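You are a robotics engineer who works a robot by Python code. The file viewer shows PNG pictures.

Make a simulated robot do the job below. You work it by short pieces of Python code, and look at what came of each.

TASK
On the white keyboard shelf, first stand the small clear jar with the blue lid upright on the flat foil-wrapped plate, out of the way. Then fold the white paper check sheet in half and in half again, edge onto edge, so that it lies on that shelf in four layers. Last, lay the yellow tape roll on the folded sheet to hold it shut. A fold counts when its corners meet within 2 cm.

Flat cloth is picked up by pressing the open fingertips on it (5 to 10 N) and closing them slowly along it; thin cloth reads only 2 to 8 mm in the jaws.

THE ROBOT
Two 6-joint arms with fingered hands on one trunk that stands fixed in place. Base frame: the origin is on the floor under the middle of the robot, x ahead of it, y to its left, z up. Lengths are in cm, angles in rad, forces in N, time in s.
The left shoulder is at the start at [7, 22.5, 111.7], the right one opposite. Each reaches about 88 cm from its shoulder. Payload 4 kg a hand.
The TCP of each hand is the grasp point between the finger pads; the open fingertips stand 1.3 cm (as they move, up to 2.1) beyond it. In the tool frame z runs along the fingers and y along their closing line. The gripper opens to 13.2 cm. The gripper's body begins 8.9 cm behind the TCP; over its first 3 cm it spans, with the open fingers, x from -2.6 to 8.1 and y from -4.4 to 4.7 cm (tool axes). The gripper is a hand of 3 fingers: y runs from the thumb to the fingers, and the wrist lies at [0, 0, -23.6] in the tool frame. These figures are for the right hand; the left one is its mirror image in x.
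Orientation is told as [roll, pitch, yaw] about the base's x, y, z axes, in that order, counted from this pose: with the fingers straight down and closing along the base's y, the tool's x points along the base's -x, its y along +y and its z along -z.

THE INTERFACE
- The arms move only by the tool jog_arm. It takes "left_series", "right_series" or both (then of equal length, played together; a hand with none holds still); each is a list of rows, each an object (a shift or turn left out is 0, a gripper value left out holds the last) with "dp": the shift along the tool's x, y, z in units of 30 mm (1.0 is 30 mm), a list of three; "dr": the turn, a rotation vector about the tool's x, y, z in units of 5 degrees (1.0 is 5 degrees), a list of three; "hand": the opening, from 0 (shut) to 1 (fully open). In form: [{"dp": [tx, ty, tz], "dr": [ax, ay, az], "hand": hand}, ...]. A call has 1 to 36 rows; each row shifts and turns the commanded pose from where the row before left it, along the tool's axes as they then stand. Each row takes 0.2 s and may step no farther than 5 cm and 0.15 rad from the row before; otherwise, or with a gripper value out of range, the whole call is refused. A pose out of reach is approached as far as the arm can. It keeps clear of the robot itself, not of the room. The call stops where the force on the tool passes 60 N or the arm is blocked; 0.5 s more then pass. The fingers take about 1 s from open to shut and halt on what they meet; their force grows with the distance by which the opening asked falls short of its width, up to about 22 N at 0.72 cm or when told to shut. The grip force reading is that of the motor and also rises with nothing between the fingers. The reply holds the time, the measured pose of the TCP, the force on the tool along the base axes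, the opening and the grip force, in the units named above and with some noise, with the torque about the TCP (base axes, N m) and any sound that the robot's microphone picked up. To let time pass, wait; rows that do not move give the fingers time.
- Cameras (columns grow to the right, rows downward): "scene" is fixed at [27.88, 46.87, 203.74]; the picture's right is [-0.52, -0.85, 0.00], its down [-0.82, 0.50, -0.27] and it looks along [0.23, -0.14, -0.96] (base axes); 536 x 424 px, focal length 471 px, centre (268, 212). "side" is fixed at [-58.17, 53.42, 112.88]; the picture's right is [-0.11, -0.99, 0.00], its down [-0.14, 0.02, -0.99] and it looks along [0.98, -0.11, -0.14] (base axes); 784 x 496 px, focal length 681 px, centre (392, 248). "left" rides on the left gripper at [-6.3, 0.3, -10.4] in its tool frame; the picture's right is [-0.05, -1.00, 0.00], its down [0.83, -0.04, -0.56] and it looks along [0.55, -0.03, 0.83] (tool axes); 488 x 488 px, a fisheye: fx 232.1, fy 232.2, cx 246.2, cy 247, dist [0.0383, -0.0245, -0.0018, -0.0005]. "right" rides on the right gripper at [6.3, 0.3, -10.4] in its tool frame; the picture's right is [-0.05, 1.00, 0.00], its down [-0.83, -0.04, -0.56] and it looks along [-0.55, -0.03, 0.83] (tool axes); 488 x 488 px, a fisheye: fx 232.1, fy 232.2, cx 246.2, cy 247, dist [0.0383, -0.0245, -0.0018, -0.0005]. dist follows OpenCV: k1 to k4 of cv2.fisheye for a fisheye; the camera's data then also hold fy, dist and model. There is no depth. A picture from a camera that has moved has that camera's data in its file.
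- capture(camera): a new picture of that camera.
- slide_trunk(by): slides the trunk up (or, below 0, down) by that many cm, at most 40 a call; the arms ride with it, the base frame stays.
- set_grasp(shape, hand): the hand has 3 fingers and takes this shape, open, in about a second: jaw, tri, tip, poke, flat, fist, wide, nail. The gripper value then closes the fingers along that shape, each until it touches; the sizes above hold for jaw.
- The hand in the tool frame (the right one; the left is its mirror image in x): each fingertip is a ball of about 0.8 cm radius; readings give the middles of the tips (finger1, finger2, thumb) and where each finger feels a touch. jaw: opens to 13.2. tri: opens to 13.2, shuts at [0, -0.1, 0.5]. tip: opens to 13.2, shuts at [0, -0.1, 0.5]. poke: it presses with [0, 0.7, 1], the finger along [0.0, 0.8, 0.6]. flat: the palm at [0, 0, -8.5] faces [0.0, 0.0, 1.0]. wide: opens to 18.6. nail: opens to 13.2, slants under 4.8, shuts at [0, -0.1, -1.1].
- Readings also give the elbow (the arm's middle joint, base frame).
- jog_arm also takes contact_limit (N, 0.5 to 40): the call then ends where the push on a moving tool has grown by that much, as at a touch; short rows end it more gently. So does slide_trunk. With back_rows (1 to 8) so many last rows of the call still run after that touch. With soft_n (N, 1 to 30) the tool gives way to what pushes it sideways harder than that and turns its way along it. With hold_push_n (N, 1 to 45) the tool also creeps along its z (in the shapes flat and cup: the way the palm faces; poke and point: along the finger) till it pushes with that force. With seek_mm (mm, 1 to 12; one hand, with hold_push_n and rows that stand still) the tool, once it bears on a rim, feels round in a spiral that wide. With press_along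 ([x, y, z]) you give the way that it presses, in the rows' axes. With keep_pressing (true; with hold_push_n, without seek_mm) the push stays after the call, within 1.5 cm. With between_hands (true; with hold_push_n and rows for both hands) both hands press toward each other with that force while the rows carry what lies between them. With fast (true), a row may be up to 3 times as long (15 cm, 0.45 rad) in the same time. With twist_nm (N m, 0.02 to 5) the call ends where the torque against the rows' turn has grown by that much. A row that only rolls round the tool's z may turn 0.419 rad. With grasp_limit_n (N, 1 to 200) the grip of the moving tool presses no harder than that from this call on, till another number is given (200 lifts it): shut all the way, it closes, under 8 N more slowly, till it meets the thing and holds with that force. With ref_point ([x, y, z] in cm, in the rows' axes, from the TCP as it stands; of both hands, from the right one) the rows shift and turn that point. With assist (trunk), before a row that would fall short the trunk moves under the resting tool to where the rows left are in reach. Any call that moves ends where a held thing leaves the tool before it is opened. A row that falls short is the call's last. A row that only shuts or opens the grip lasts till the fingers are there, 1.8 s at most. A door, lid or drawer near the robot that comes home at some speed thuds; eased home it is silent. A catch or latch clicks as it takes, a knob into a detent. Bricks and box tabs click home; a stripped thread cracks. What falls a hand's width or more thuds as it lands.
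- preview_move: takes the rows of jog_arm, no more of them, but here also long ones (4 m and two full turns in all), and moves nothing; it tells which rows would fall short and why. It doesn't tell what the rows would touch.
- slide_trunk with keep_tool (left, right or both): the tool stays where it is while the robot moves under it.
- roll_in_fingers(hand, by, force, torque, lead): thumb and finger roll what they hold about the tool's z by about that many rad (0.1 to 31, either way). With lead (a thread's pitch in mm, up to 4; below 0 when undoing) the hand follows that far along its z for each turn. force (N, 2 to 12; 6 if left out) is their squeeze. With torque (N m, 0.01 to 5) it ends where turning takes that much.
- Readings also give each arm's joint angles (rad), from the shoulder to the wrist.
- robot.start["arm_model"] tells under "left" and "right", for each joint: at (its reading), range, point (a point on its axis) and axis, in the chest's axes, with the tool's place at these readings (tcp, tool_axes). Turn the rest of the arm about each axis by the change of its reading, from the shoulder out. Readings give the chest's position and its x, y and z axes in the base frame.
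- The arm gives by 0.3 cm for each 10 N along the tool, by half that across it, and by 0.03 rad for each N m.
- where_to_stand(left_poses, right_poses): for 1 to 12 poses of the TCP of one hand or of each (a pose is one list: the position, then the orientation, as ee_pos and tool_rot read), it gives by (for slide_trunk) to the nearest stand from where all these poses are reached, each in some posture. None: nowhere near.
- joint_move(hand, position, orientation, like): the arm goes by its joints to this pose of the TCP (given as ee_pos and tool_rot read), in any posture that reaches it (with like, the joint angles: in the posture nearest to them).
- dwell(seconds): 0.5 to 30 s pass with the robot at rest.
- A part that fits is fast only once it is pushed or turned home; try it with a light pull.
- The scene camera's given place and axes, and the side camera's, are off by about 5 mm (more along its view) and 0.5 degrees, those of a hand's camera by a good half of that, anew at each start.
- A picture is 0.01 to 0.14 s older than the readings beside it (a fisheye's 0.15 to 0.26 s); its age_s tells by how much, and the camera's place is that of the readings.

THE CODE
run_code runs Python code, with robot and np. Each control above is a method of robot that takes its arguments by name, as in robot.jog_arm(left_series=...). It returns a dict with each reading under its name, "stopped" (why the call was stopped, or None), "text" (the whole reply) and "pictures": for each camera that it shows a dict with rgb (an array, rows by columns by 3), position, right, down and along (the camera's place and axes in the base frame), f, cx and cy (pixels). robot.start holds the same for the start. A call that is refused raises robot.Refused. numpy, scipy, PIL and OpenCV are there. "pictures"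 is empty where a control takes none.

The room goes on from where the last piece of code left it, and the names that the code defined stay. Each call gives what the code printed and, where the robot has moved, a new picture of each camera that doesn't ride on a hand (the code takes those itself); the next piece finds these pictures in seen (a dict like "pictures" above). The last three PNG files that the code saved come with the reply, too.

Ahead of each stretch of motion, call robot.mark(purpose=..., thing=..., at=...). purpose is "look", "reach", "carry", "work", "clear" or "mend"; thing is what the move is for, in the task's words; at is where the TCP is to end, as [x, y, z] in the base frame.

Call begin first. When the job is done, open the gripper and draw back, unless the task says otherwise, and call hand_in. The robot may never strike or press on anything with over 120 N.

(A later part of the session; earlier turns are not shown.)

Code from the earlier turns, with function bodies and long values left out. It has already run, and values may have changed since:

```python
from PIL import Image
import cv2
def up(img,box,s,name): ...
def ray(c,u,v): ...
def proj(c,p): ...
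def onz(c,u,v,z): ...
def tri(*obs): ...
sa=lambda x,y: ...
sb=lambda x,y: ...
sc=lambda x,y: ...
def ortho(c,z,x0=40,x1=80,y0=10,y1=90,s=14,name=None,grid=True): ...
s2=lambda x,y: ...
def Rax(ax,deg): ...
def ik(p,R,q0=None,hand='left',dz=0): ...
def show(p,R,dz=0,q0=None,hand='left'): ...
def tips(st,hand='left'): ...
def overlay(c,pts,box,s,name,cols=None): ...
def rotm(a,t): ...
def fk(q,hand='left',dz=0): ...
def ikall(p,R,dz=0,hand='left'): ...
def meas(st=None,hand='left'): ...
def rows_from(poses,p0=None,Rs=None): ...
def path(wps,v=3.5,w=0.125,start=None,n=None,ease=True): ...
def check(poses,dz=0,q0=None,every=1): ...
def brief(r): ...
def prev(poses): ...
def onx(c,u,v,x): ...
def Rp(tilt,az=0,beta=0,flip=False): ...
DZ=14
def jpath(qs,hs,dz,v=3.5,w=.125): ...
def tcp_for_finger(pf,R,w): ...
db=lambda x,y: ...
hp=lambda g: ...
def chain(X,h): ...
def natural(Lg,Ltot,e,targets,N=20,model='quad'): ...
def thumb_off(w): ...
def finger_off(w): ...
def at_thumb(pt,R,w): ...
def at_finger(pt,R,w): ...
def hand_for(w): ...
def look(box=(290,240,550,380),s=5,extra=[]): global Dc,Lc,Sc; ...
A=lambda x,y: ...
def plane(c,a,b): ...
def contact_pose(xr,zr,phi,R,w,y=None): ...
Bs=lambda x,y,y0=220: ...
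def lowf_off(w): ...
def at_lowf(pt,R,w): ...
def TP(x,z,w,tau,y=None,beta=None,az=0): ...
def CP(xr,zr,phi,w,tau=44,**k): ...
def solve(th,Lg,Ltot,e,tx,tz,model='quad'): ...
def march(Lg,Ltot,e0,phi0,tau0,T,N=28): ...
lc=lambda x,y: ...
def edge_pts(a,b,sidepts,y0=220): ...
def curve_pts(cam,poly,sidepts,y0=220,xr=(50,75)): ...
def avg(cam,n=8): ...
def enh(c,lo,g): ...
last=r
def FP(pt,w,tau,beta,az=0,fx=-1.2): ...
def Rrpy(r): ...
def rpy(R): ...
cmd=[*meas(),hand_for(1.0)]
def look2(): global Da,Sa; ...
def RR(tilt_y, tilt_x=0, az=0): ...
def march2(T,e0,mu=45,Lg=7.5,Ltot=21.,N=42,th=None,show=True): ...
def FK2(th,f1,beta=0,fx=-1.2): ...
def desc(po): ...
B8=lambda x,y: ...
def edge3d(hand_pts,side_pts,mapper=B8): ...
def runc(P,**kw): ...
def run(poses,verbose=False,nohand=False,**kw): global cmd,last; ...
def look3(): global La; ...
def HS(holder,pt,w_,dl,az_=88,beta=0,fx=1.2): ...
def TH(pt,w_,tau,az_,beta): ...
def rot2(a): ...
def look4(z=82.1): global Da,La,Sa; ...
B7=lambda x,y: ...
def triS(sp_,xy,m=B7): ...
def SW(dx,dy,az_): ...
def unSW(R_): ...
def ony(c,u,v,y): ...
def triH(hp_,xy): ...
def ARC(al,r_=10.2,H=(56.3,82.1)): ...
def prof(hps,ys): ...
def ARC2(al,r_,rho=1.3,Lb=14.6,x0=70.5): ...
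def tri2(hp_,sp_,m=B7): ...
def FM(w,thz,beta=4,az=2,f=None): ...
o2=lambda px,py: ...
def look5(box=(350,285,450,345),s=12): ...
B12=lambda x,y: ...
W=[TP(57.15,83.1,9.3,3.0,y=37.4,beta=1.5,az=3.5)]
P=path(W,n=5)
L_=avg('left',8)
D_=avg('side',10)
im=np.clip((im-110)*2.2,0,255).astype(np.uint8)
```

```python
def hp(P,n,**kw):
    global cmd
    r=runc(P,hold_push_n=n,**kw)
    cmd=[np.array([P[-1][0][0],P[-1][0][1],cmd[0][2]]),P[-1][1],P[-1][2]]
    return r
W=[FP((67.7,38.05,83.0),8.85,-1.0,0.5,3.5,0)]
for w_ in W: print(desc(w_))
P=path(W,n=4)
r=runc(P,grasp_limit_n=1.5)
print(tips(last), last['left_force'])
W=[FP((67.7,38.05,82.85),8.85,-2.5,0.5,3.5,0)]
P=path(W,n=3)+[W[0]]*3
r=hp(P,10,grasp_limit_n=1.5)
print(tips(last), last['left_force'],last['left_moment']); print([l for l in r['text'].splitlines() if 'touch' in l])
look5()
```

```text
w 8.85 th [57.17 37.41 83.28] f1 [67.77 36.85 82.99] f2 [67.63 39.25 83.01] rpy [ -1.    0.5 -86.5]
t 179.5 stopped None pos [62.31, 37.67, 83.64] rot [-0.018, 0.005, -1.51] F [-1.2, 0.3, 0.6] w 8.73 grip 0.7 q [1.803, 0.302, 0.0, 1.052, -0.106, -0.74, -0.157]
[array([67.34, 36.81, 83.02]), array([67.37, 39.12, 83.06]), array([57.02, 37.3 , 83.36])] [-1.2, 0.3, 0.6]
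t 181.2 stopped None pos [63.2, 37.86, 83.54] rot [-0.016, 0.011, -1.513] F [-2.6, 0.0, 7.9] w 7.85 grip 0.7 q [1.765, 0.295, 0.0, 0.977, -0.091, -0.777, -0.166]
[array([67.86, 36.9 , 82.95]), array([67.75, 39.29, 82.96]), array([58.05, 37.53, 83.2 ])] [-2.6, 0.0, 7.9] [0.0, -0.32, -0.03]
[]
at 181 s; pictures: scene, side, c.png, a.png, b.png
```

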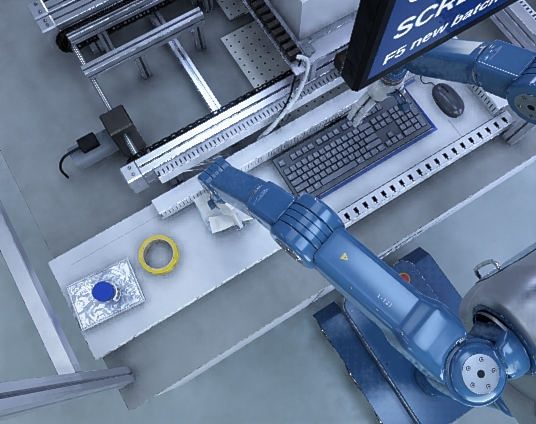

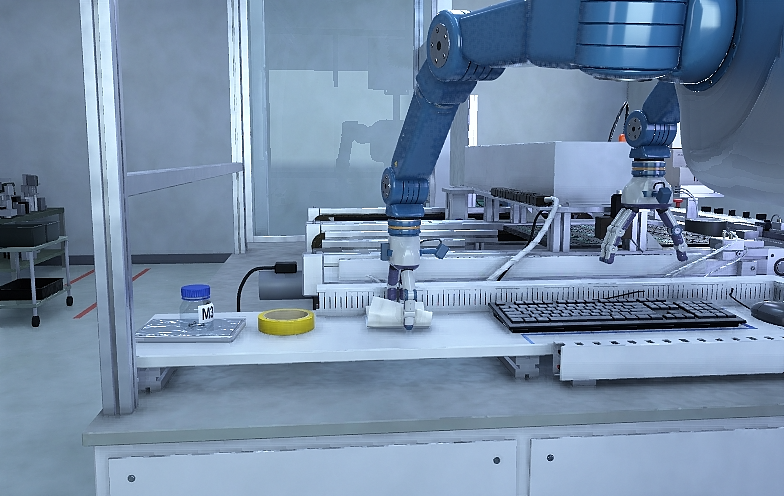

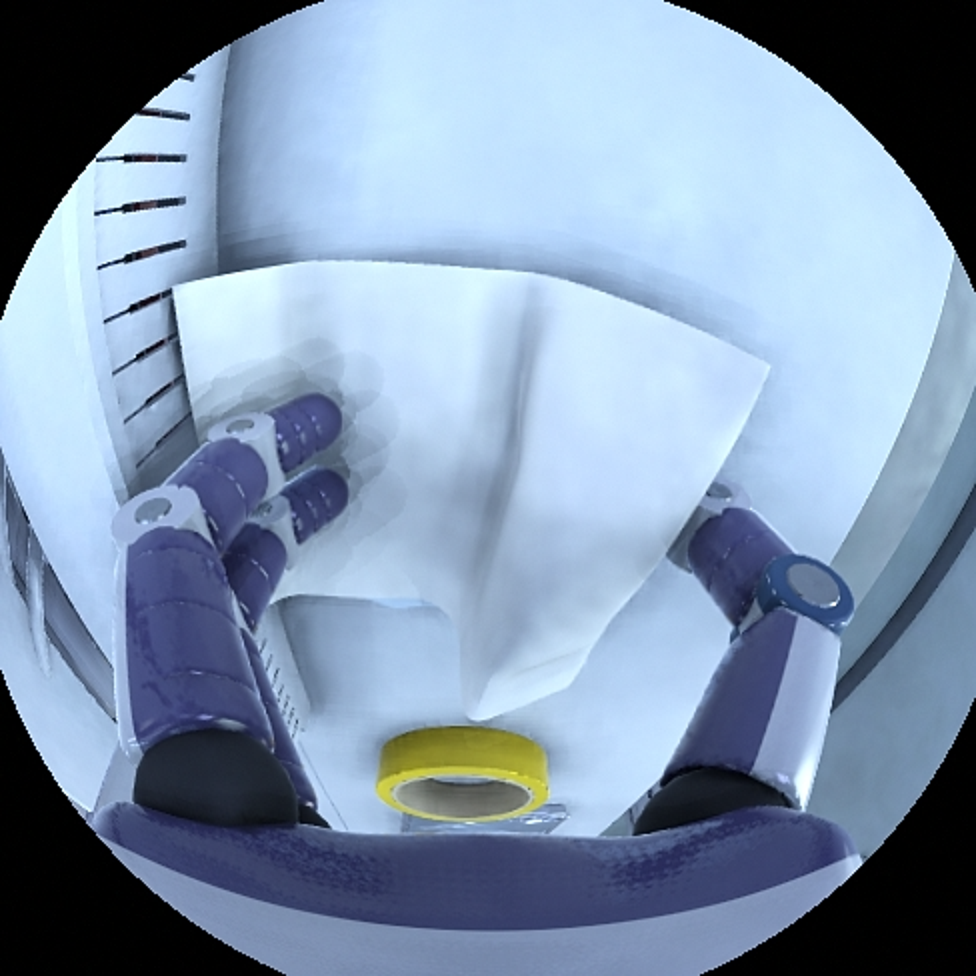

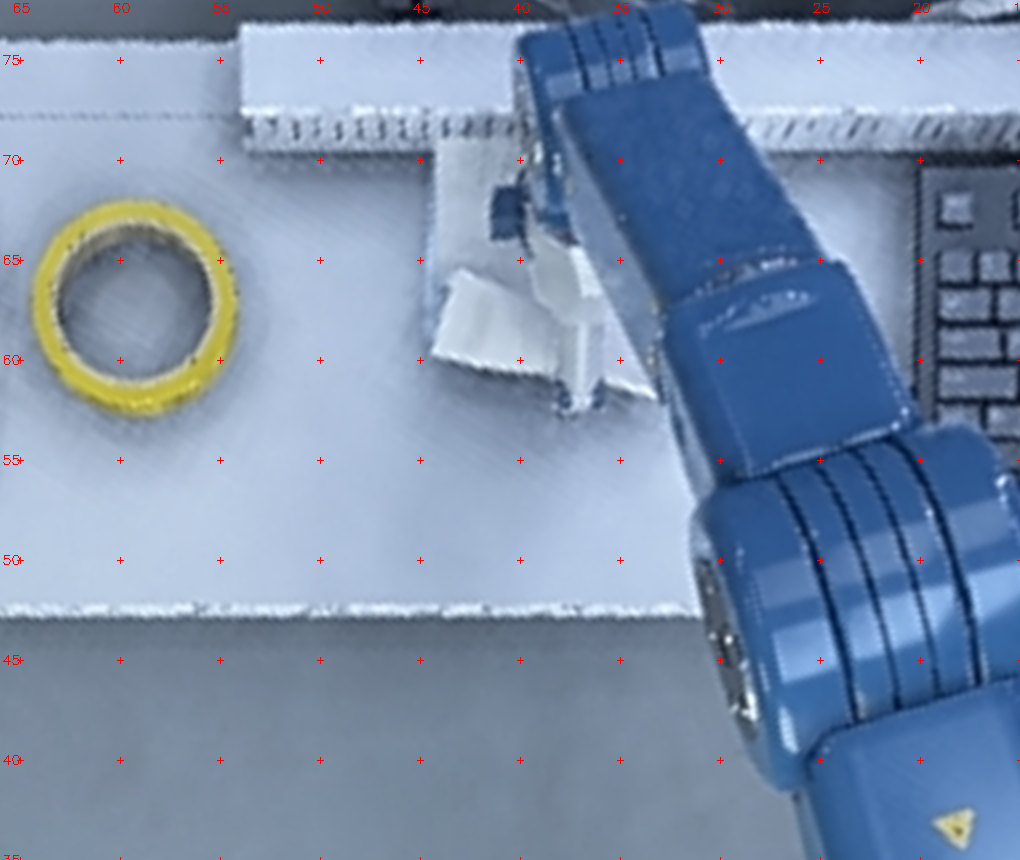

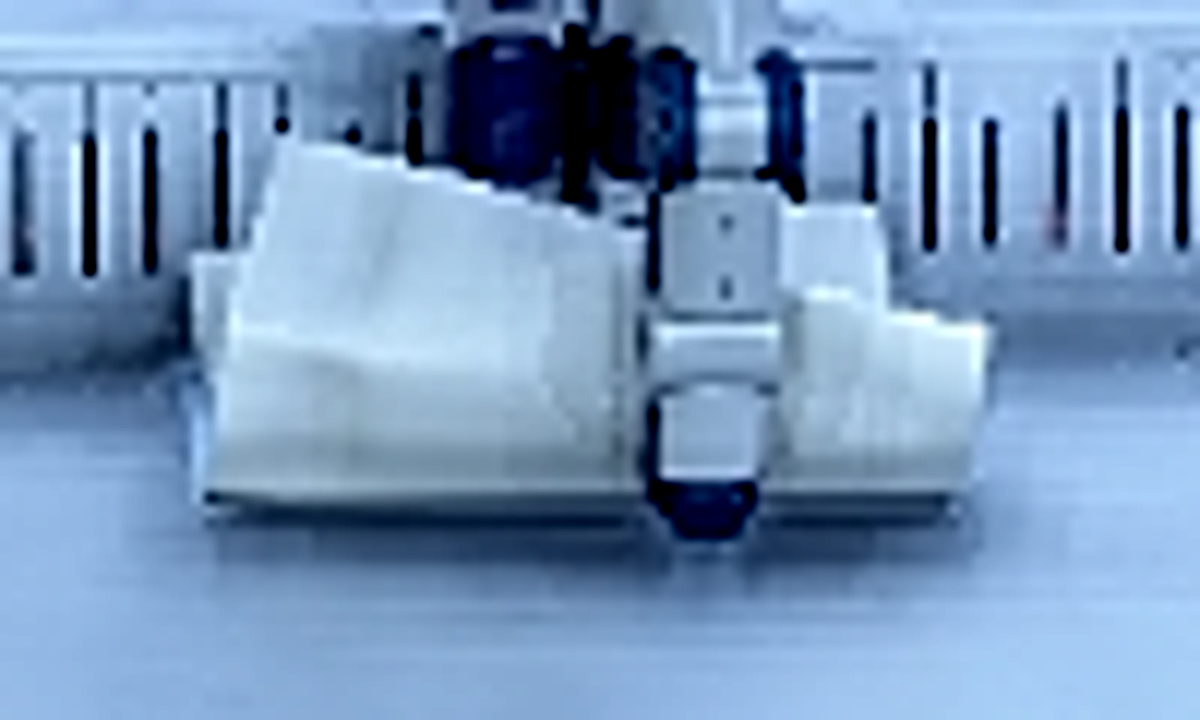

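```python
print(r['text'])
print('flap far right',tri2((173,287),(877,207),B12))
print('flap far left',triS((192,255),o2(436,138),B12))
print('bend right top',tri2((770,367),(992,325),B12))
print('bend left top',tri2((566,686),(232,325),B12),triH((566,686),o2(433,355)))
print('arch left',tri2((478,721),(285,138),B12))
for z_ in (82.2,82.5): print([onz(*lc(*p),z_).round(2) for p in [(312,261),(420,264),(535,272),(420,603),(380,603)]])
for x_ in (58,59,60): print('bend right low',onx(*B12(965,490),x_)+[0,.2,.3],'left low',onx(*B12(208,495),x_)+[0,.2,.3])
L_=avg('left',6)
im=np.array(Image.fromarray(L_['rgb']).crop((70,110,400,370)).resize((1320,1040),Image.BICUBIC)).astype(float)
Image.fromarray(np.clip((im-130)*2.2,0,255).astype(np.uint8)).save('c.png')
im=ortho(avg('scene',8),82.1,52,74,28,50,45); im=np.clip((im.astype(float)-90)*1.8,0,255).astype(np.uint8); Image.fromarray(im).save('a.png')
```

```text
time: 181.2
left_ee_pos: [63.2, 37.86, 83.54]
left_tool_rot: [-0.016, 0.011, -1.513]
left_force: [-2.6, 0.0, 7.9]
left_mean force: [-1.56, -0.96, 6.83]
left_moment: [0.0, -0.32, -0.03]
left_gripper_width: 7.85
left_grasp_force: 0.7
left_shape: jaw
left_fingertips: [[-1.23, 4.61, 0.5], [1.16, 4.63, 0.52], [-0.04, -5.15, 0.42]]
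left_joint angles: [1.765, 0.295, 0.0, 0.977, -0.091, -0.777, -0.166]
left_elbow: [37.65, 31.84, 128.68]
right_ee_pos: [64.21, -8.38, 93.96]
right_tool_rot: [-0.006, -0.003, -0.013]
right_force: [-0.1, 0.5, -0.1]
right_mean force: [0.06, 0.07, 0.0]
right_moment: [-0.01, -0.01, -0.02]
right_gripper_width: 13.2
right_grasp_force: 0.1
right_shape: jaw
right_fingertips: [[1.19, 7.37, 0.55], [-1.25, 7.39, 0.52], [-0.05, -7.51, 0.43]]
right_joint angles: [2.025, -0.302, 0.0, 1.129, 0.155, -0.867, -1.384]
right_elbow: [36.02, -12.98, 136.62]
left joints allow a turn about the tool's z of: [2.793, -3.142]
trunk travel left (down, up): [-79.1, 4.9]
chest position: [2.28, -0.04, 125.68]
chest axes: [[0.9998, 0.0, -0.0179], [0.0, 1.0, 0.0006], [0.0179, -0.0006, 0.9998]]
flap far right (array([70.91, 32.95, 84.41]), np.float64(0.13))
flap far left (array([70.66, 44.24, 83.91]), np.float64(0.2))
bend right top (array([57.92, 33.33, 85.46]), np.float64(0.14))
bend left top (array([60.1 , 44.42, 85.49]), np.float64(0.31)) (array([60.04, 44.62, 85.36]), np.float64(0.48))
arch left (array([63.09, 43.24, 87.51]), np.float64(0.11))
[array([68.23, 32.81, 82.2 ]), array([65.49, 32.82, 82.2 ]), array([62.72, 32.75, 82.2 ]), array([65.18, 44.37, 82.2 ]), array([66.69, 44.57, 82.2 ])]
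[array([68.12, 32.77, 82.5 ]), array([65.46, 32.79, 82.5 ]), array([62.76, 32.72, 82.5 ]), array([65.15, 44.04, 82.5 ]), array([66.62, 44.23, 82.5 ])]
bend right low [58.   33.56 82.95] left low [58.   44.77 83.2 ]
bend right low [59.   33.39 82.69] left low [59.   44.69 82.94]
bend right low [60.   33.22 82.42] left low [60.   44.61 82.68]
at 181 s; pictures: c.png, a.png
```

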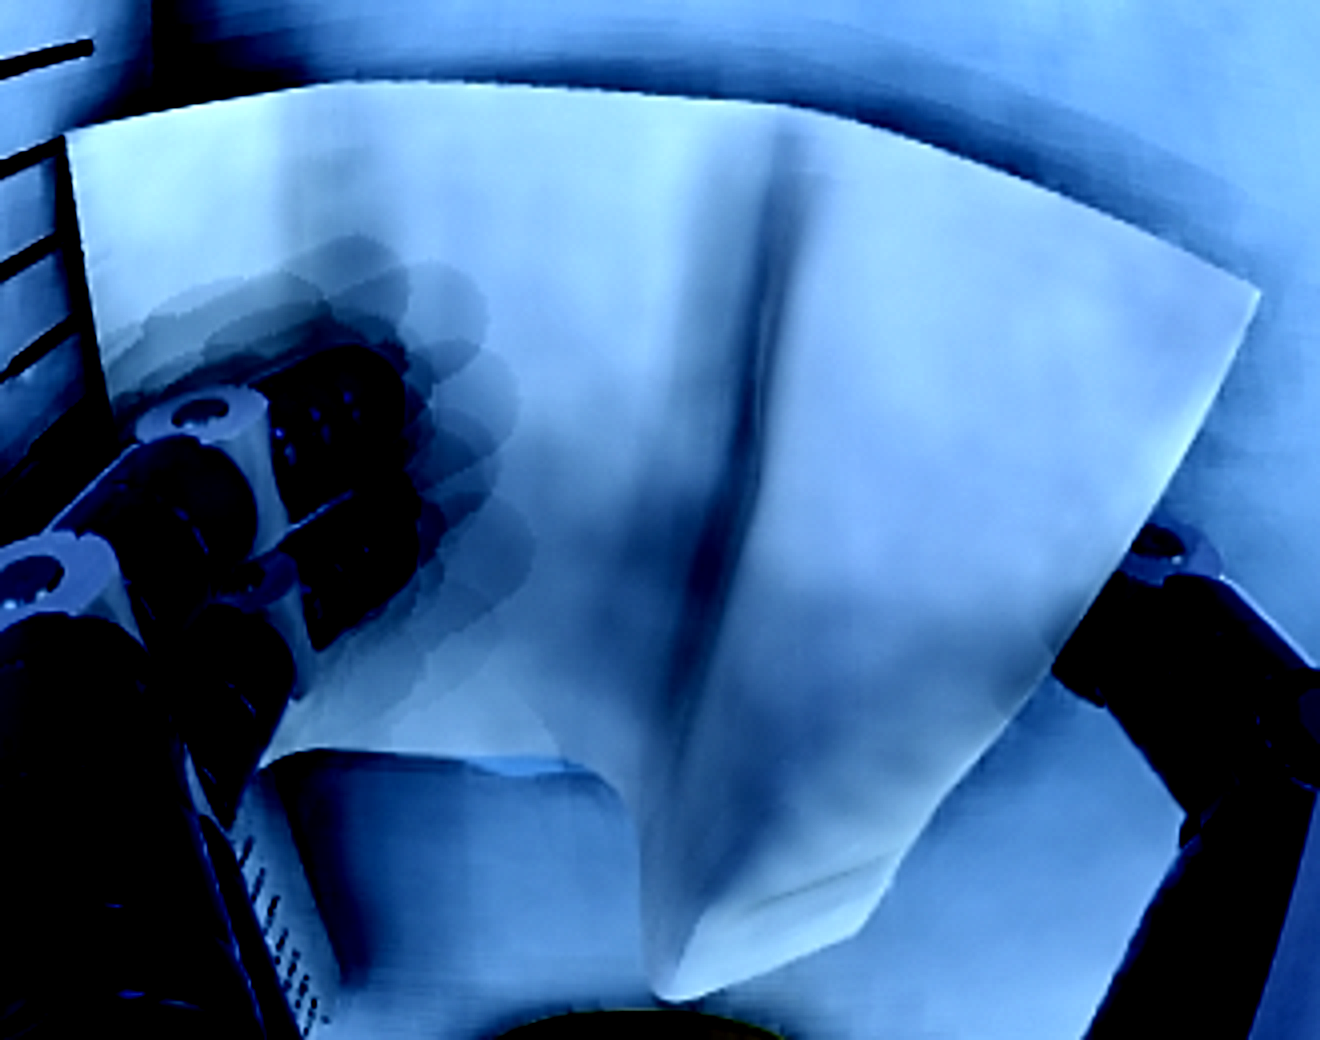

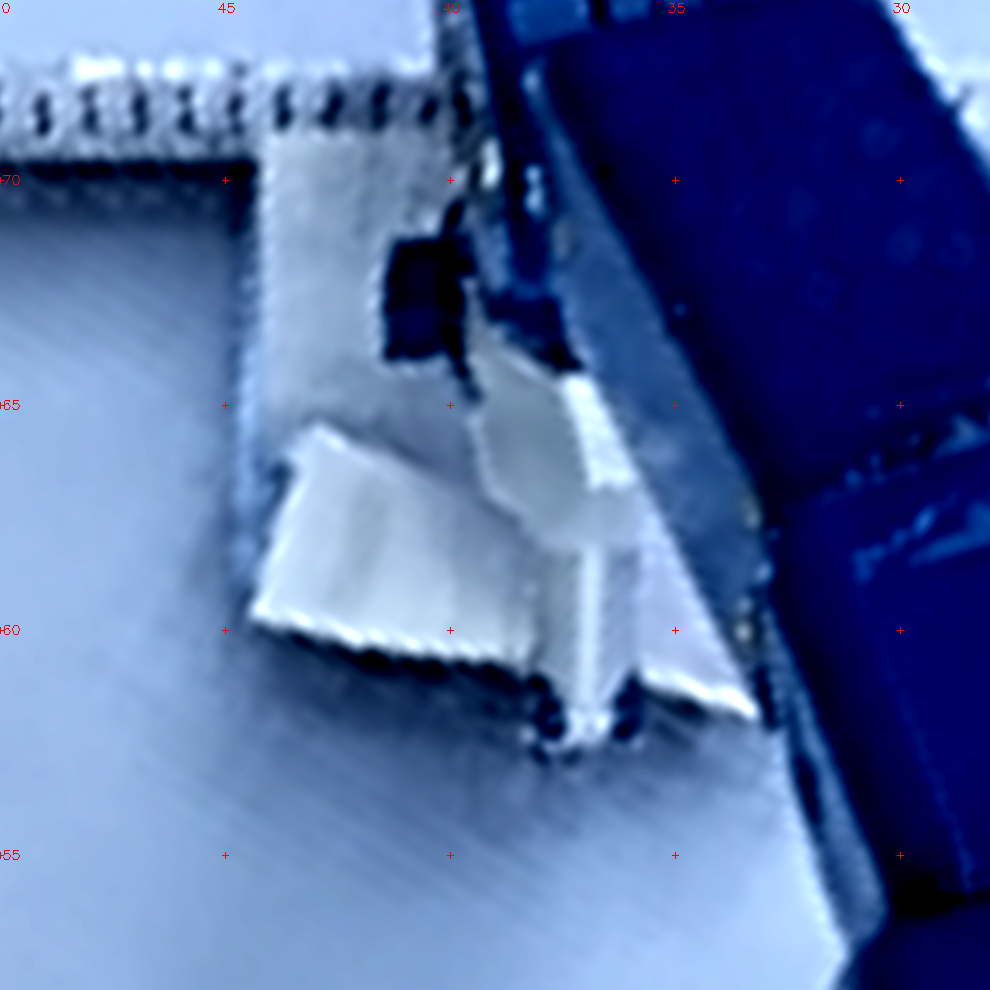

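```python
def FT(f,dx,dz,beta=0.5,az=3.5):
    """finger midpoint at f, thumb centre dx behind and dz above it"""
    w=np.hypot(dx,dz)-1.7
    return FM(w,f[2]+dz,beta,az,f)
print(desc(cmd))
zf=(cmd[0]+cmd[1]@np.array([0,8.85/2+.78,.48]))[2]; print(zf)
f1_=(61.3,38.05,zf)
W1=[FT((66.5,38.05,zf),11.3,.5),FT((63.5,38.05,zf),12.8,1.0),FT(f1_,12.7,2.2)]
W2=[FT(f1_,12.3,3.5),FT(f1_,10,3.8),FT(f1_,6.8,3.7),FT(f1_,4.5,2.6),FT(f1_,4,1.2)]
for w_ in W1+W2: print(desc(w_))
q_=check(path(W1+W2,v=.8,w=.06),DZ,every=2)
```

```text
w 8.85 th [57.18 37.41 83.39] f1 [67.77 36.85 82.82] f2 [67.63 39.25 82.84] rpy [ -2.5   0.5 -86.5]
82.83343620193776
w 9.61 th [55.22 37.36 83.33] f1 [66.57 36.85 82.82] f2 [66.43 39.25 82.84] rpy [ -2.    0.5 -86.5]
w 11.14 th [50.72 37.27 83.83] f1 [63.57 36.85 82.82] f2 [63.43 39.25 82.84] rpy [ -4.    0.5 -86.5]
w 11.19 th [48.62 37.27 85.03] f1 [61.37 36.85 82.82] f2 [61.23 39.25 82.84] rpy [ -9.4   0.5 -86.6]
w 11.09 th [49.02 37.3  86.33] f1 [61.37 36.85 82.82] f2 [61.23 39.25 82.84] rpy [-15.4   0.5 -86.6]
w 9.00 th [51.32 37.44 86.63] f1 [61.37 36.85 82.82] f2 [61.23 39.25 82.84] rpy [-20.3   0.5 -86.7]
w 6.04 th [54.51 37.63 86.53] f1 [61.37 36.85 82.82] f2 [61.23 39.25 82.84] rpy [-27.8   0.4 -86.7]
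w 3.50 th [56.81 37.77 85.43] f1 [61.37 36.85 82.82] f2 [61.23 39.25 82.84] rpy [-28.9   0.4 -86.7]
w 2.48 th [57.31 37.8  84.03] f1 [61.37 36.85 82.82] f2 [61.23 39.25 82.84] rpy [-15.3   0.5 -86.6]
0 [62.26 37.73 83.53] q [ 1.79  0.3   1.04 -0.11 -0.77 -0.15] dq 0.06 e 0.00 elb [ 41.  32. 129.] wr [ 63.  38. 107.]
2 [60.91 37.71 83.51] q [ 1.84  0.32  1.14 -0.14 -0.71 -0.13] dq 0.05 e 0.00 elb [ 40.  33. 130.] wr [ 62.  38. 107.]
4 [59.37 37.68 83.56] q [ 1.87  0.33  1.21 -0.18 -0.68 -0.12] dq 0.04 e 0.00 elb [ 40.  33. 131.] wr [ 61.  38. 107.]
6 [57.83 37.66 83.69] q [ 1.9   0.35  1.28 -0.21 -0.66 -0.09] dq 0.03 e 0.00 elb [ 40.  33. 132.] wr [ 59.  38. 107.]
8 [56.12 37.66 83.94] q [ 1.92  0.36  1.32 -0.24 -0.68 -0.08] dq 0.03 e 0.00 elb [ 39.  34. 132.] wr [ 59.  38. 107.]
10 [55.11 37.67 84.45] q [ 1.91  0.35  1.28 -0.24 -0.78 -0.08] dq 0.07 e 0.00 elb [ 39.  34. 132.] wr [ 59.  38. 108.]
12 [55.61 37.7  85.04] q [ 1.83  0.32  1.09 -0.18 -1.   -0.12] dq 0.11 e 0.00 elb [ 40.  33. 130.] wr [ 63.  38. 108.]
14 [57.22 37.8  85.1 ] q [ 1.65  0.27  0.74 -0.11 -1.29 -0.16] dq 0.20 e 0.00 elb [ 41.  31. 124.] wr [ 67.  38. 107.]
16 [58.74 37.89 84.85] q [ 1.37  0.25  0.19 -0.05 -1.63 -0.19] dq 0.23 e 0.66 elb [ 40.  30. 116.] wr [ 69.  38. 106.]
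17 [59.32 37.92 84.47] q [ 1.37  0.24  0.19 -0.05 -1.61 -0.19] dq 0.01 e 1.25 elb [ 40.  30. 116.] wr [ 69.  38. 106.]
18 [59.4  37.93 84.26] q [ 1.37  0.25  0.19 -0.04 -1.58 -0.19] dq 0.03 e 0.48 elb [ 40.  30. 116.] wr [ 69.  38. 106.]
19 [59.45 37.93 84.06] q [ 1.29  0.25  0.03 -0.01 -1.63 -0.19] dq 0.15 e 0.20 elb [ 39.  30. 113.] wr [ 69.  38. 106.]
20 [59.47 37.93 83.91] q [ 1.28  0.25  0.03  0.   -1.6  -0.2 ] dq 0.03 e 1.02 elb [ 39.  31. 113.] wr [ 69.  39. 106.]
21 [59.48 37.93 83.85] q [ 1.28  0.26  0.03  0.01 -1.58 -0.2 ] dq 0.02 e 1.65 elb [ 39.  31. 113.] wr [ 69.  39. 106.]
22 [59.48 37.93 83.83] q [ 1.28  0.26  0.03  0.02 -1.57 -0.2 ] dq 0.01 e 1.94 elb [ 39.  31. 113.] wr [ 68.  39. 106.]
at 181 s; pictures: none, as the robot has not moved
```

```python
f1_=(60.6,36.0,zf)
W1=[FT((66.3,37.8,zf),11.3,.5),FT((63.0,36.8,zf),12.7,1.0),FT(f1_,12.6,2.2)]
P=path(W1,v=.8,w=.06); print(len(P)); check(P,DZ,every=4)
robot.mark(purpose='mend',thing='white paper check sheet (second fold off centre)',at=[round(float(v),1) for v in W1[-1][0]])
r=hp(P,10,grasp_limit_n=1)
print(tips(last), last['left_force'],last['left_moment'])
look5((350,290,450,350))
B12=lambda x,y:(Dc,350+x/12-.5,290+y/12-.5)
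```

```text
13
0 [62.27 37.7  83.53] q [ 1.79  0.3   1.04 -0.11 -0.77 -0.15] dq 0.06 e 0.00 elb [ 41.  32. 129.] wr [ 63.  38. 107.]
4 [59.49 37.18 83.54] q [ 1.87  0.32  1.22 -0.17 -0.67 -0.11] dq 0.04 e 0.00 elb [ 40.  33. 131.] wr [ 61.  37. 107.]
8 [56.6  36.36 83.78] q [ 1.93  0.33  1.35 -0.23 -0.63 -0.06] dq 0.03 e 0.00 elb [ 40.  33. 133.] wr [ 58.  36. 107.]
12 [54.45 35.62 84.35] q [ 1.94  0.32  1.37 -0.24 -0.71 -0.04] dq 0.01 e 0.00 elb [ 40.  33. 133.] wr [ 58.  36. 108.]
t 184.1 stopped None pos [54.74, 35.5, 84.05] rot [-0.124, 0.004, -1.51] F [2.3, 0.4, 12.5] w 11.68 grip 0.9 q [1.936, 0.323, 0.0, 1.37, -0.227, -0.665, -0.051]
[array([61.86, 34.74, 82.72]), array([61.53, 37.17, 82.77]), array([48.24, 35.05, 84.38])] [2.3, 0.4, 12.5] [0.02, -0.97, 0.02]
at 187 s; pictures: scene, side, c.png, a.png, b.png
```

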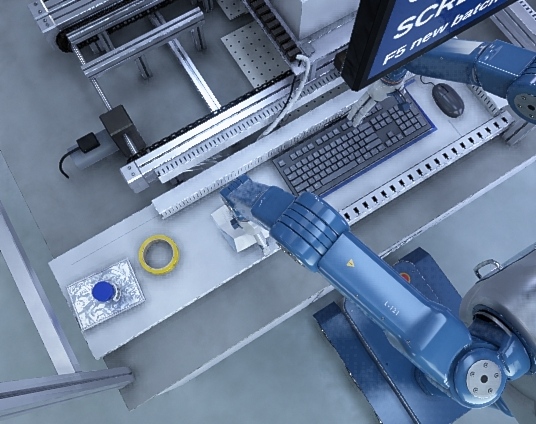

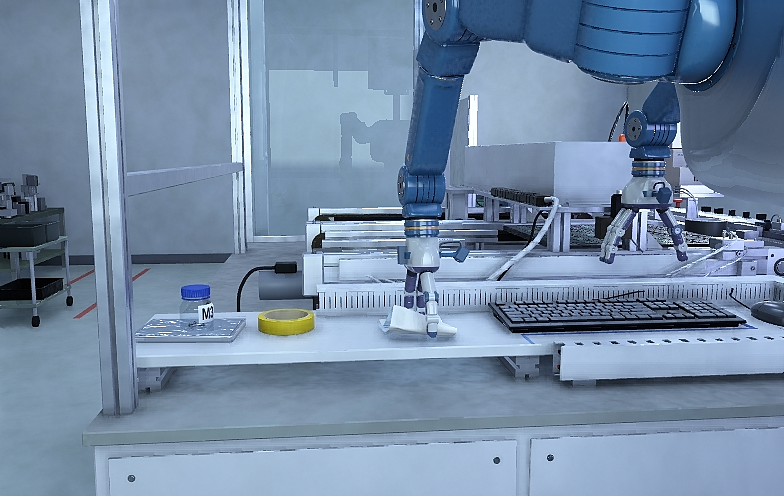

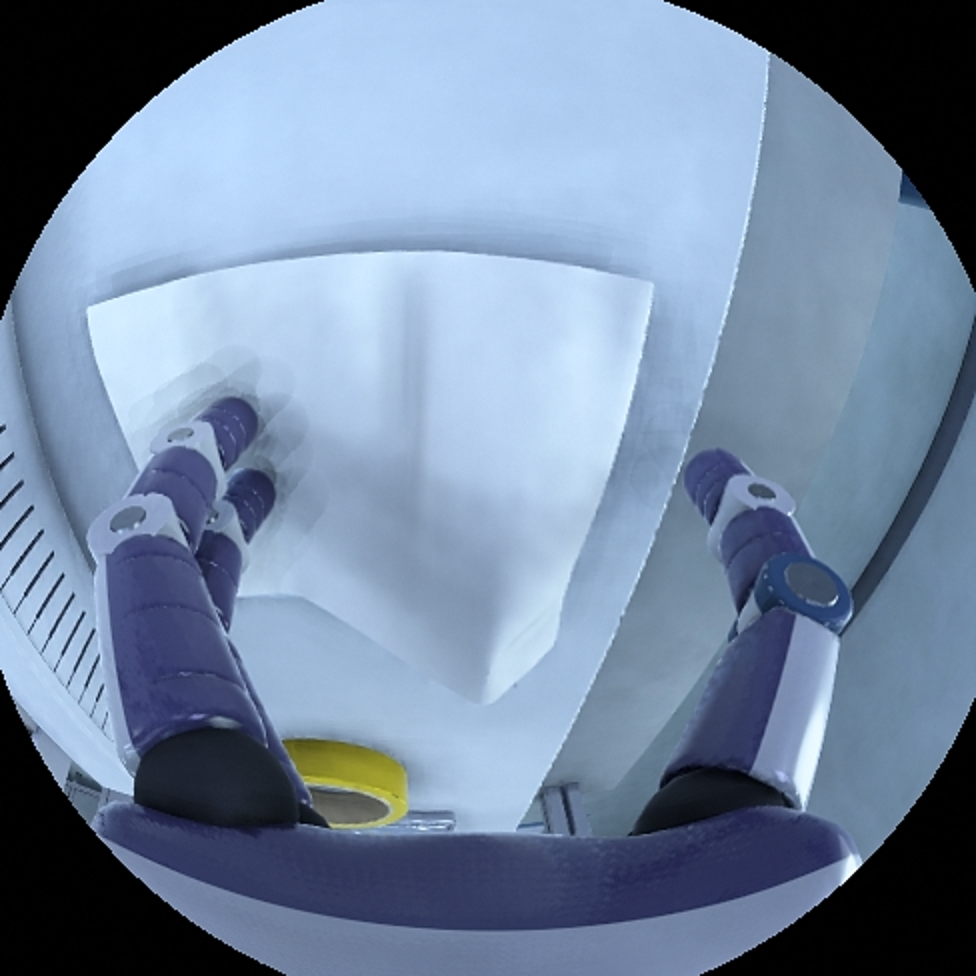

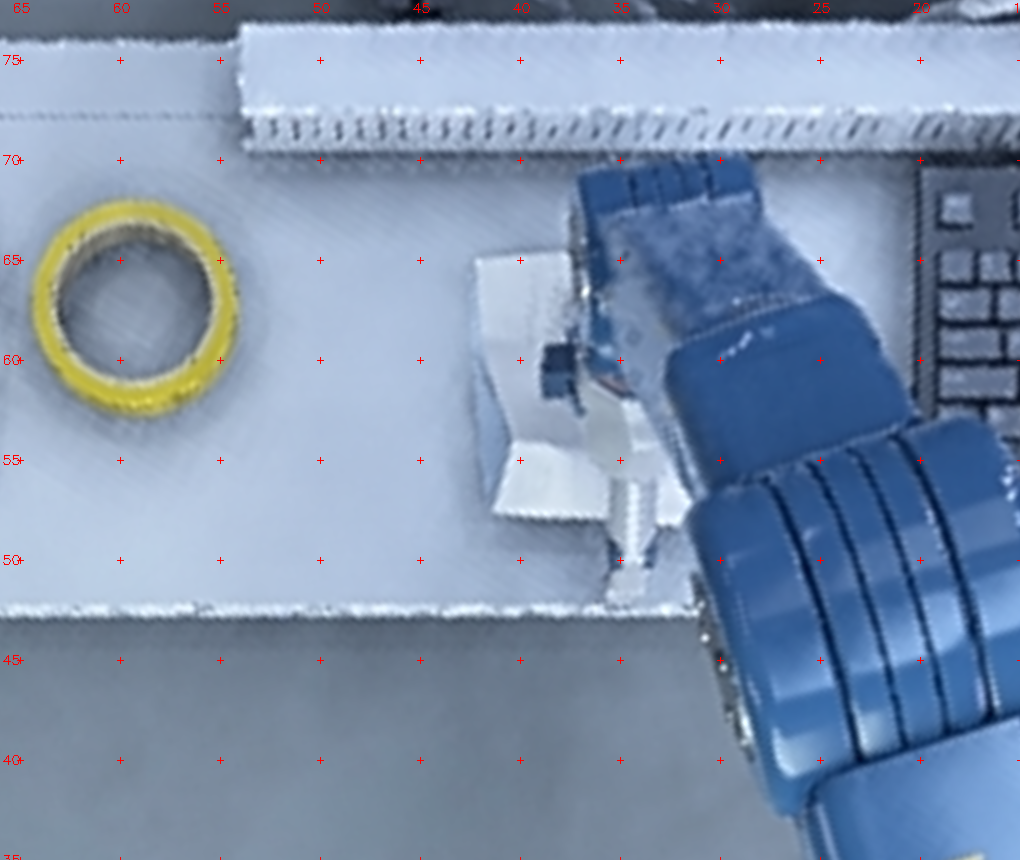

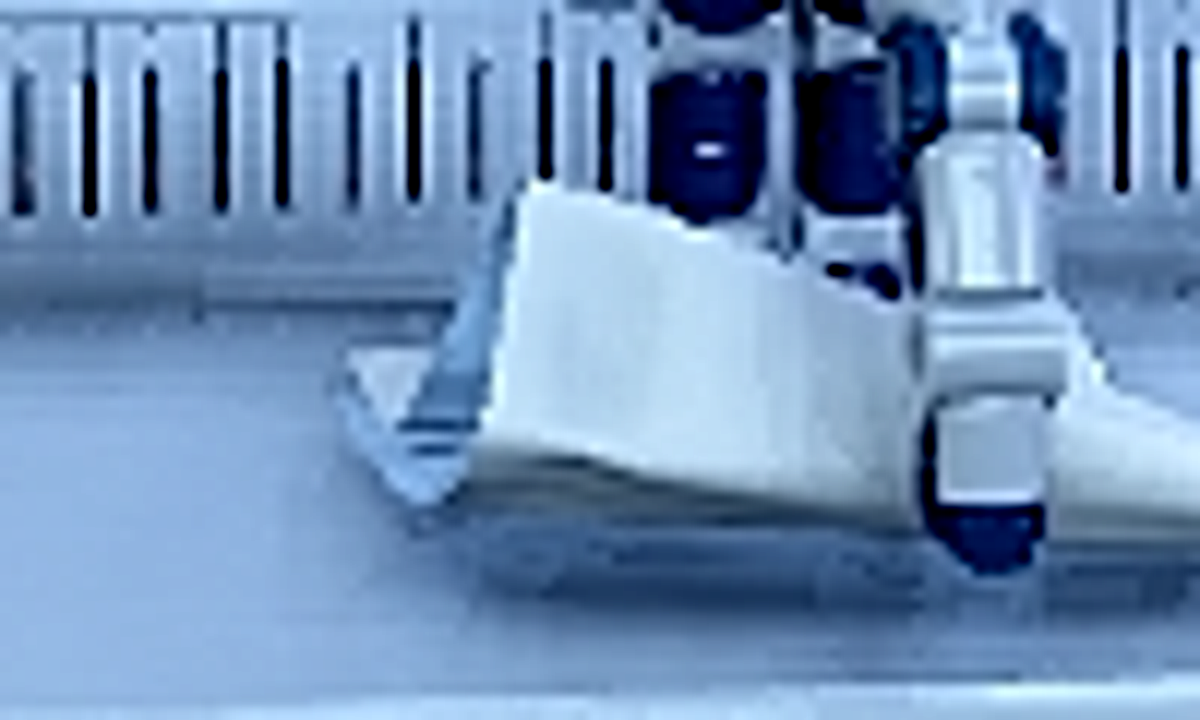

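```python
print('flap far left',triS((350,350),o2(476,259),B12))
print('base far left on shelf', onz(*B12(333,392),81.75)+[0,.2,.3])
for z_ in (82.2,82.8,83.4): print('flap far right',onz(*lc(88,307),z_),'bend right',onz(*lc(653,283),z_+1))
print('bend left top',tri2((556,640),(478,440),B12),triH((556,640),o2(492,514)))
print('arch left',tri2((484,705),(525,182),B12),triH((484,705),o2(512,445)))
for x_ in (54,55,56): print(x_,[ (onx(*B12(*p),x_)+[0,.2,.3]).round(1) for p in [(700,228),(800,265),(900,308),(1110,380),(1195,425)]])
L_=avg('left',6)
ortho(L_,82.3,46,70,25,48,42,'c.png'); a_=np.array(Image.open('c.png')).astype(float); Image.fromarray(np.clip((a_-110)*1.9,0,255).astype(np.uint8)).save('c.png')
im=ortho(avg('scene',8),82.1,46,70,25,48,42); im=np.clip((im.astype(float)-110)*2.2,0,255).astype(np.uint8); Image.fromarray(im).save('a.png')
overlay(avg('side',8),[],(372,295,462,345),14,'b.png'); a_=np.array(Image.open('b.png')).astype(float); Image.fromarray(np.clip((a_-100)*1.9,0,255).astype(np.uint8)).save('b.png')
```

```text
flap far left (array([65.08, 42.22, 82.66]), np.float64(0.21))
base far left on shelf [64.87 42.3  82.05]
flap far right [66.92 31.12 82.2 ] bend right [51.04 30.17 83.2 ]
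flap far right [66.41 31.03 82.8 ] bend right [51.34 30.12 83.8 ]
flap far right [65.9  30.94 83.4 ] bend right [51.64 30.07 84.4 ]
bend left top (array([51.88, 41.62, 84.77]), np.float64(0.22)) (array([51.93, 41.51, 84.85]), np.float64(0.03))
arch left (array([54.82, 40.6 , 87.77]), np.float64(0.22)) (array([54.8 , 40.73, 87.69]), np.float64(0.13))
54 [array([54. , 38.1, 87. ]), array([54. , 36.6, 86.5]), array([54. , 35.2, 85.8]), array([54. , 32.2, 84.7]), array([54. , 30.9, 84. ])]
55 [array([55. , 37.9, 86.8]), array([55. , 36.5, 86.2]), array([55. , 35. , 85.5]), array([55. , 32. , 84.4]), array([55. , 30.7, 83.7])]
56 [array([56. , 37.8, 86.6]), array([56. , 36.3, 86. ]), array([56. , 34.9, 85.3]), array([56. , 31.8, 84.1]), array([56. , 30.5, 83.4])]
at 191 s; pictures: c.png, a.png, b.png
```

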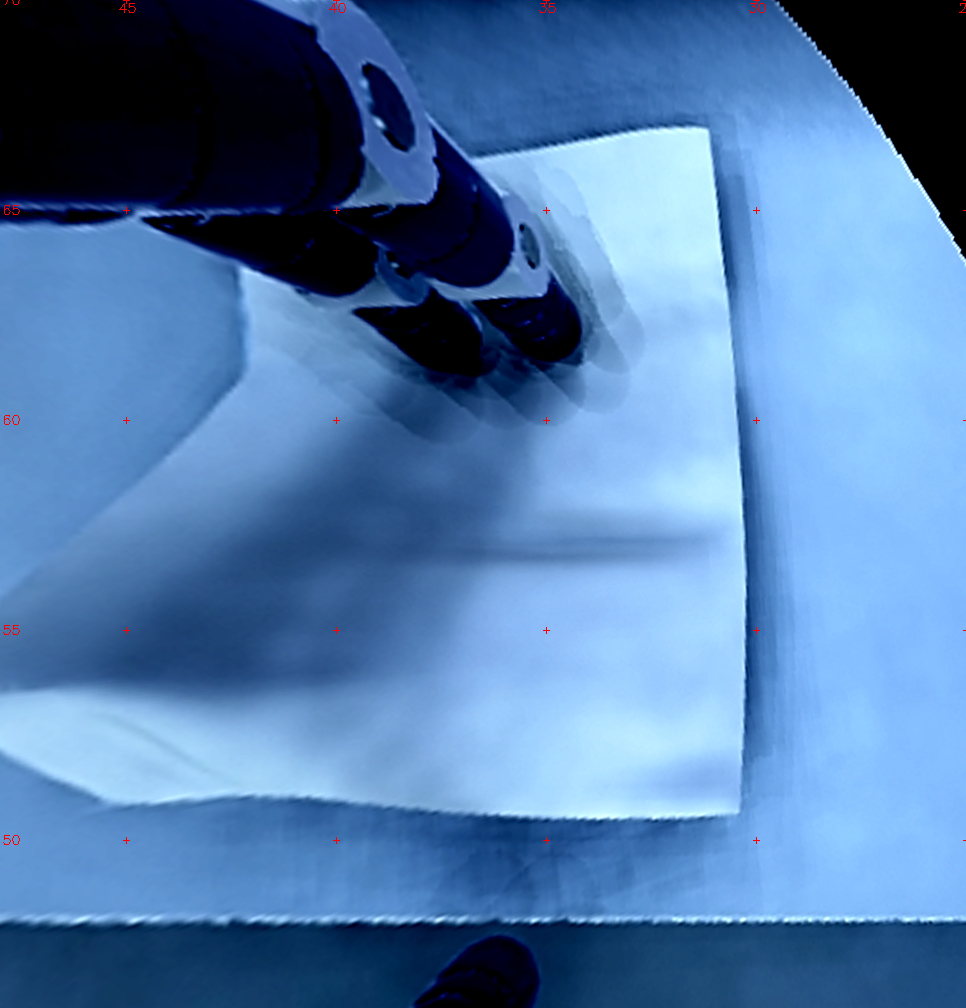

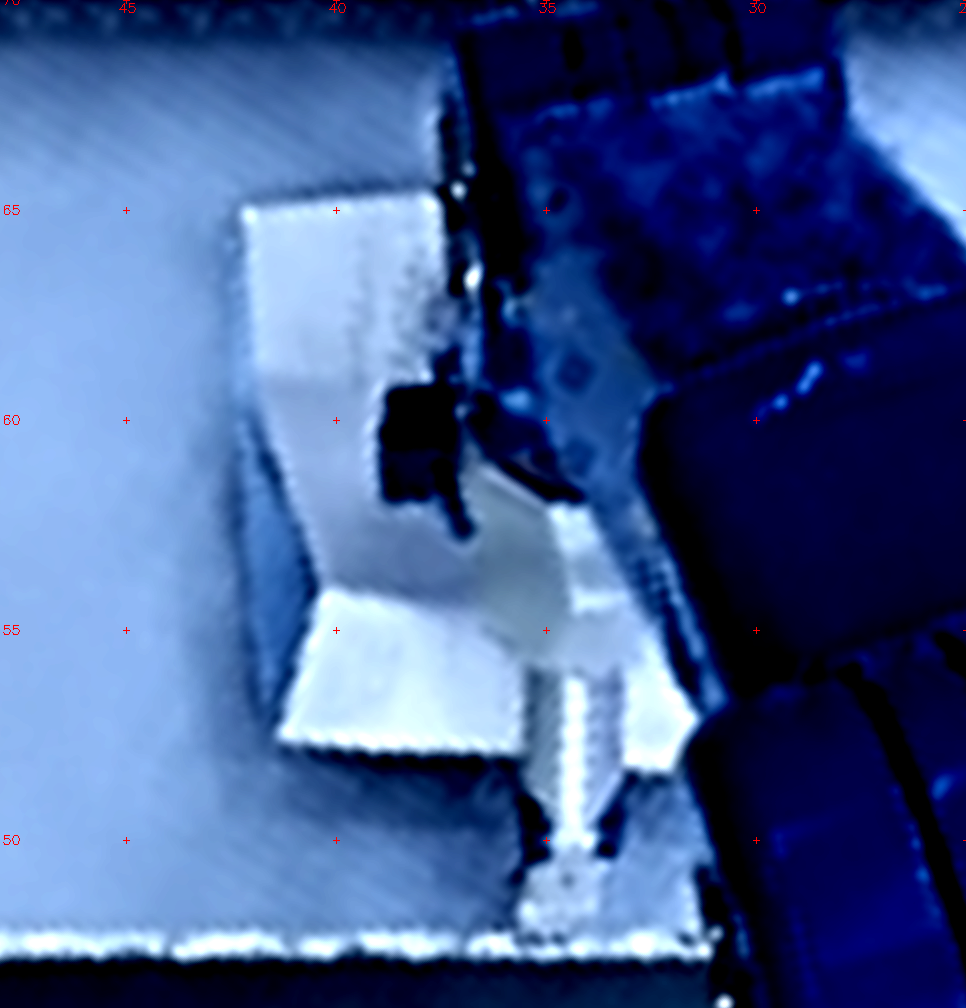

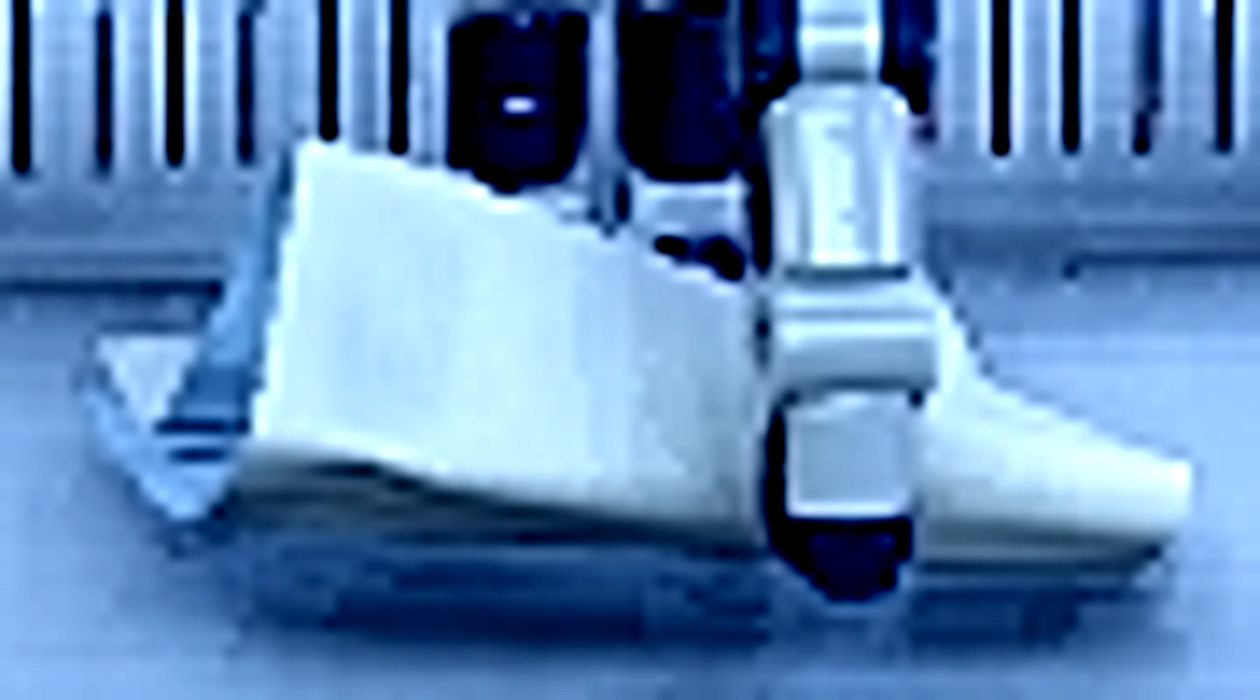

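```python
st=robot.dwell(seconds=0.5) if False else None
print(desc(cmd), [j['range'] for j in robot.start['arm_model']['left']['joints']] if 'joints' in robot.start['arm_model']['left'] else robot.start['arm_model']['left'].keys())
zf=(cmd[0]+cmd[1]@np.array([0,cmd[2]*13.2/2+.78,.48]))[2]; print(zf)
zf2=zf+.2
W2=[FT((60.2,35.8,zf),11.5,3.7),FT((59.4,35.4,zf+.1),9,4.5),FT((58.7,35.0,zf2),6.8,4.4),FT((58.5,35.0,zf2),5.0,3.3)]
for w_ in W2: print(desc(w_))
P=path(W2,n=18); print([round(p[2]*13.2,1) for p in P])
q_=check(P,DZ,every=2); prev(P)
```

```text
w 11.09 th [48.02 35.23 84.74] f1 [60.67 34.8  82.53] f2 [60.53 37.2  82.55] rpy [ -9.5   0.5 -86.6] dict_keys(['at', 'range', 'point', 'axis', 'slides', 'tcp', 'tool_axes'])
82.53735916900332
w 10.38 th [48.72 35.1  86.24] f1 [60.27 34.6  82.53] f2 [60.13 37.   82.55] rpy [-17.4   0.5 -86.6]
w 8.36 th [50.42 34.85 87.14] f1 [59.47 34.2  82.63] f2 [59.33 36.6  82.65] rpy [-26.    0.4 -86.7]
w 6.40 th [51.91 34.58 87.14] f1 [58.77 33.8  82.73] f2 [58.63 36.2  82.75] rpy [-32.2   0.4 -86.8]
w 4.29 th [53.51 34.69 86.04] f1 [58.57 33.8  82.73] f2 [58.43 36.2  82.75] rpy [-32.5   0.4 -86.8]
[11.1, 11.0, 10.9, 10.8, 10.6, 10.4, 10.2, 9.8, 9.5, 9.1, 8.6, 8.2, 7.8, 7.4, 6.9, 6.1, 4.9, 4.3]
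0 [54.46 35.61 84.11] q [ 1.93  0.32  1.35 -0.23 -0.73 -0.04] dq 0.06 e 0.00 elb [ 40.  33. 133.] wr [ 59.  36. 107.]
2 [54.51 35.57 84.39] q [ 1.91  0.31  1.29 -0.21 -0.81 -0.06] dq 0.05 e 0.00 elb [ 40.  32. 132.] wr [ 60.  36. 107.]
4 [54.6  35.5  84.66] q [ 1.87  0.29  1.22 -0.19 -0.9  -0.07] dq 0.05 e 0.00 elb [ 40.  32. 131.] wr [ 61.  36. 107.]
6 [54.72 35.41 84.88] q [ 1.84  0.28  1.14 -0.16 -1.   -0.09] dq 0.05 e 0.00 elb [ 41.  31. 130.] wr [ 62.  36. 107.]
8 [54.89 35.31 85.09] q [ 1.79  0.26  1.04 -0.14 -1.1  -0.1 ] dq 0.05 e 0.00 elb [ 41.  31. 129.] wr [ 64.  36. 107.]
10 [55.09 35.18 85.23] q [ 1.74  0.25  0.93 -0.13 -1.21 -0.11] dq 0.06 e 0.00 elb [ 41.  30. 127.] wr [ 65.  36. 107.]
12 [55.27 35.01 85.25] q [ 1.67  0.23  0.81 -0.11 -1.33 -0.12] dq 0.07 e 0.00 elb [ 41.  30. 125.] wr [ 66.  35. 106.]
14 [55.47 34.83 85.26] q [ 1.58  0.22  0.65 -0.09 -1.46 -0.13] dq 0.09 e 0.00 elb [ 41.  29. 122.] wr [ 68.  35. 106.]
16 [56.08 34.84 84.9 ] q [ 1.47  0.21  0.43 -0.07 -1.58 -0.14] dq 0.11 e 0.00 elb [ 41.  29. 119.] wr [ 69.  35. 105.]
17 [56.29 34.86 84.71] q [ 1.43  0.21  0.35 -0.06 -1.62 -0.14] dq 0.09 e 0.00 elb [ 40.  29. 117.] wr [ 69.  35. 105.]
left hand would fall short: row 17 (row 17: the arm is stretched; short by 0.5 cm and 0.0 rad; the last pose is in reach with the trunk moved by -10.0 cm; with assist the robot looks for a place from which the rows are in reach)
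left fingertips at the last pose, as now bent (base frame): [[62.0, 34.0, 79.9], [61.7, 36.4, 80.0], [50.4, 34.5, 87.3]]
at 193 s; pictures: scene, side
```

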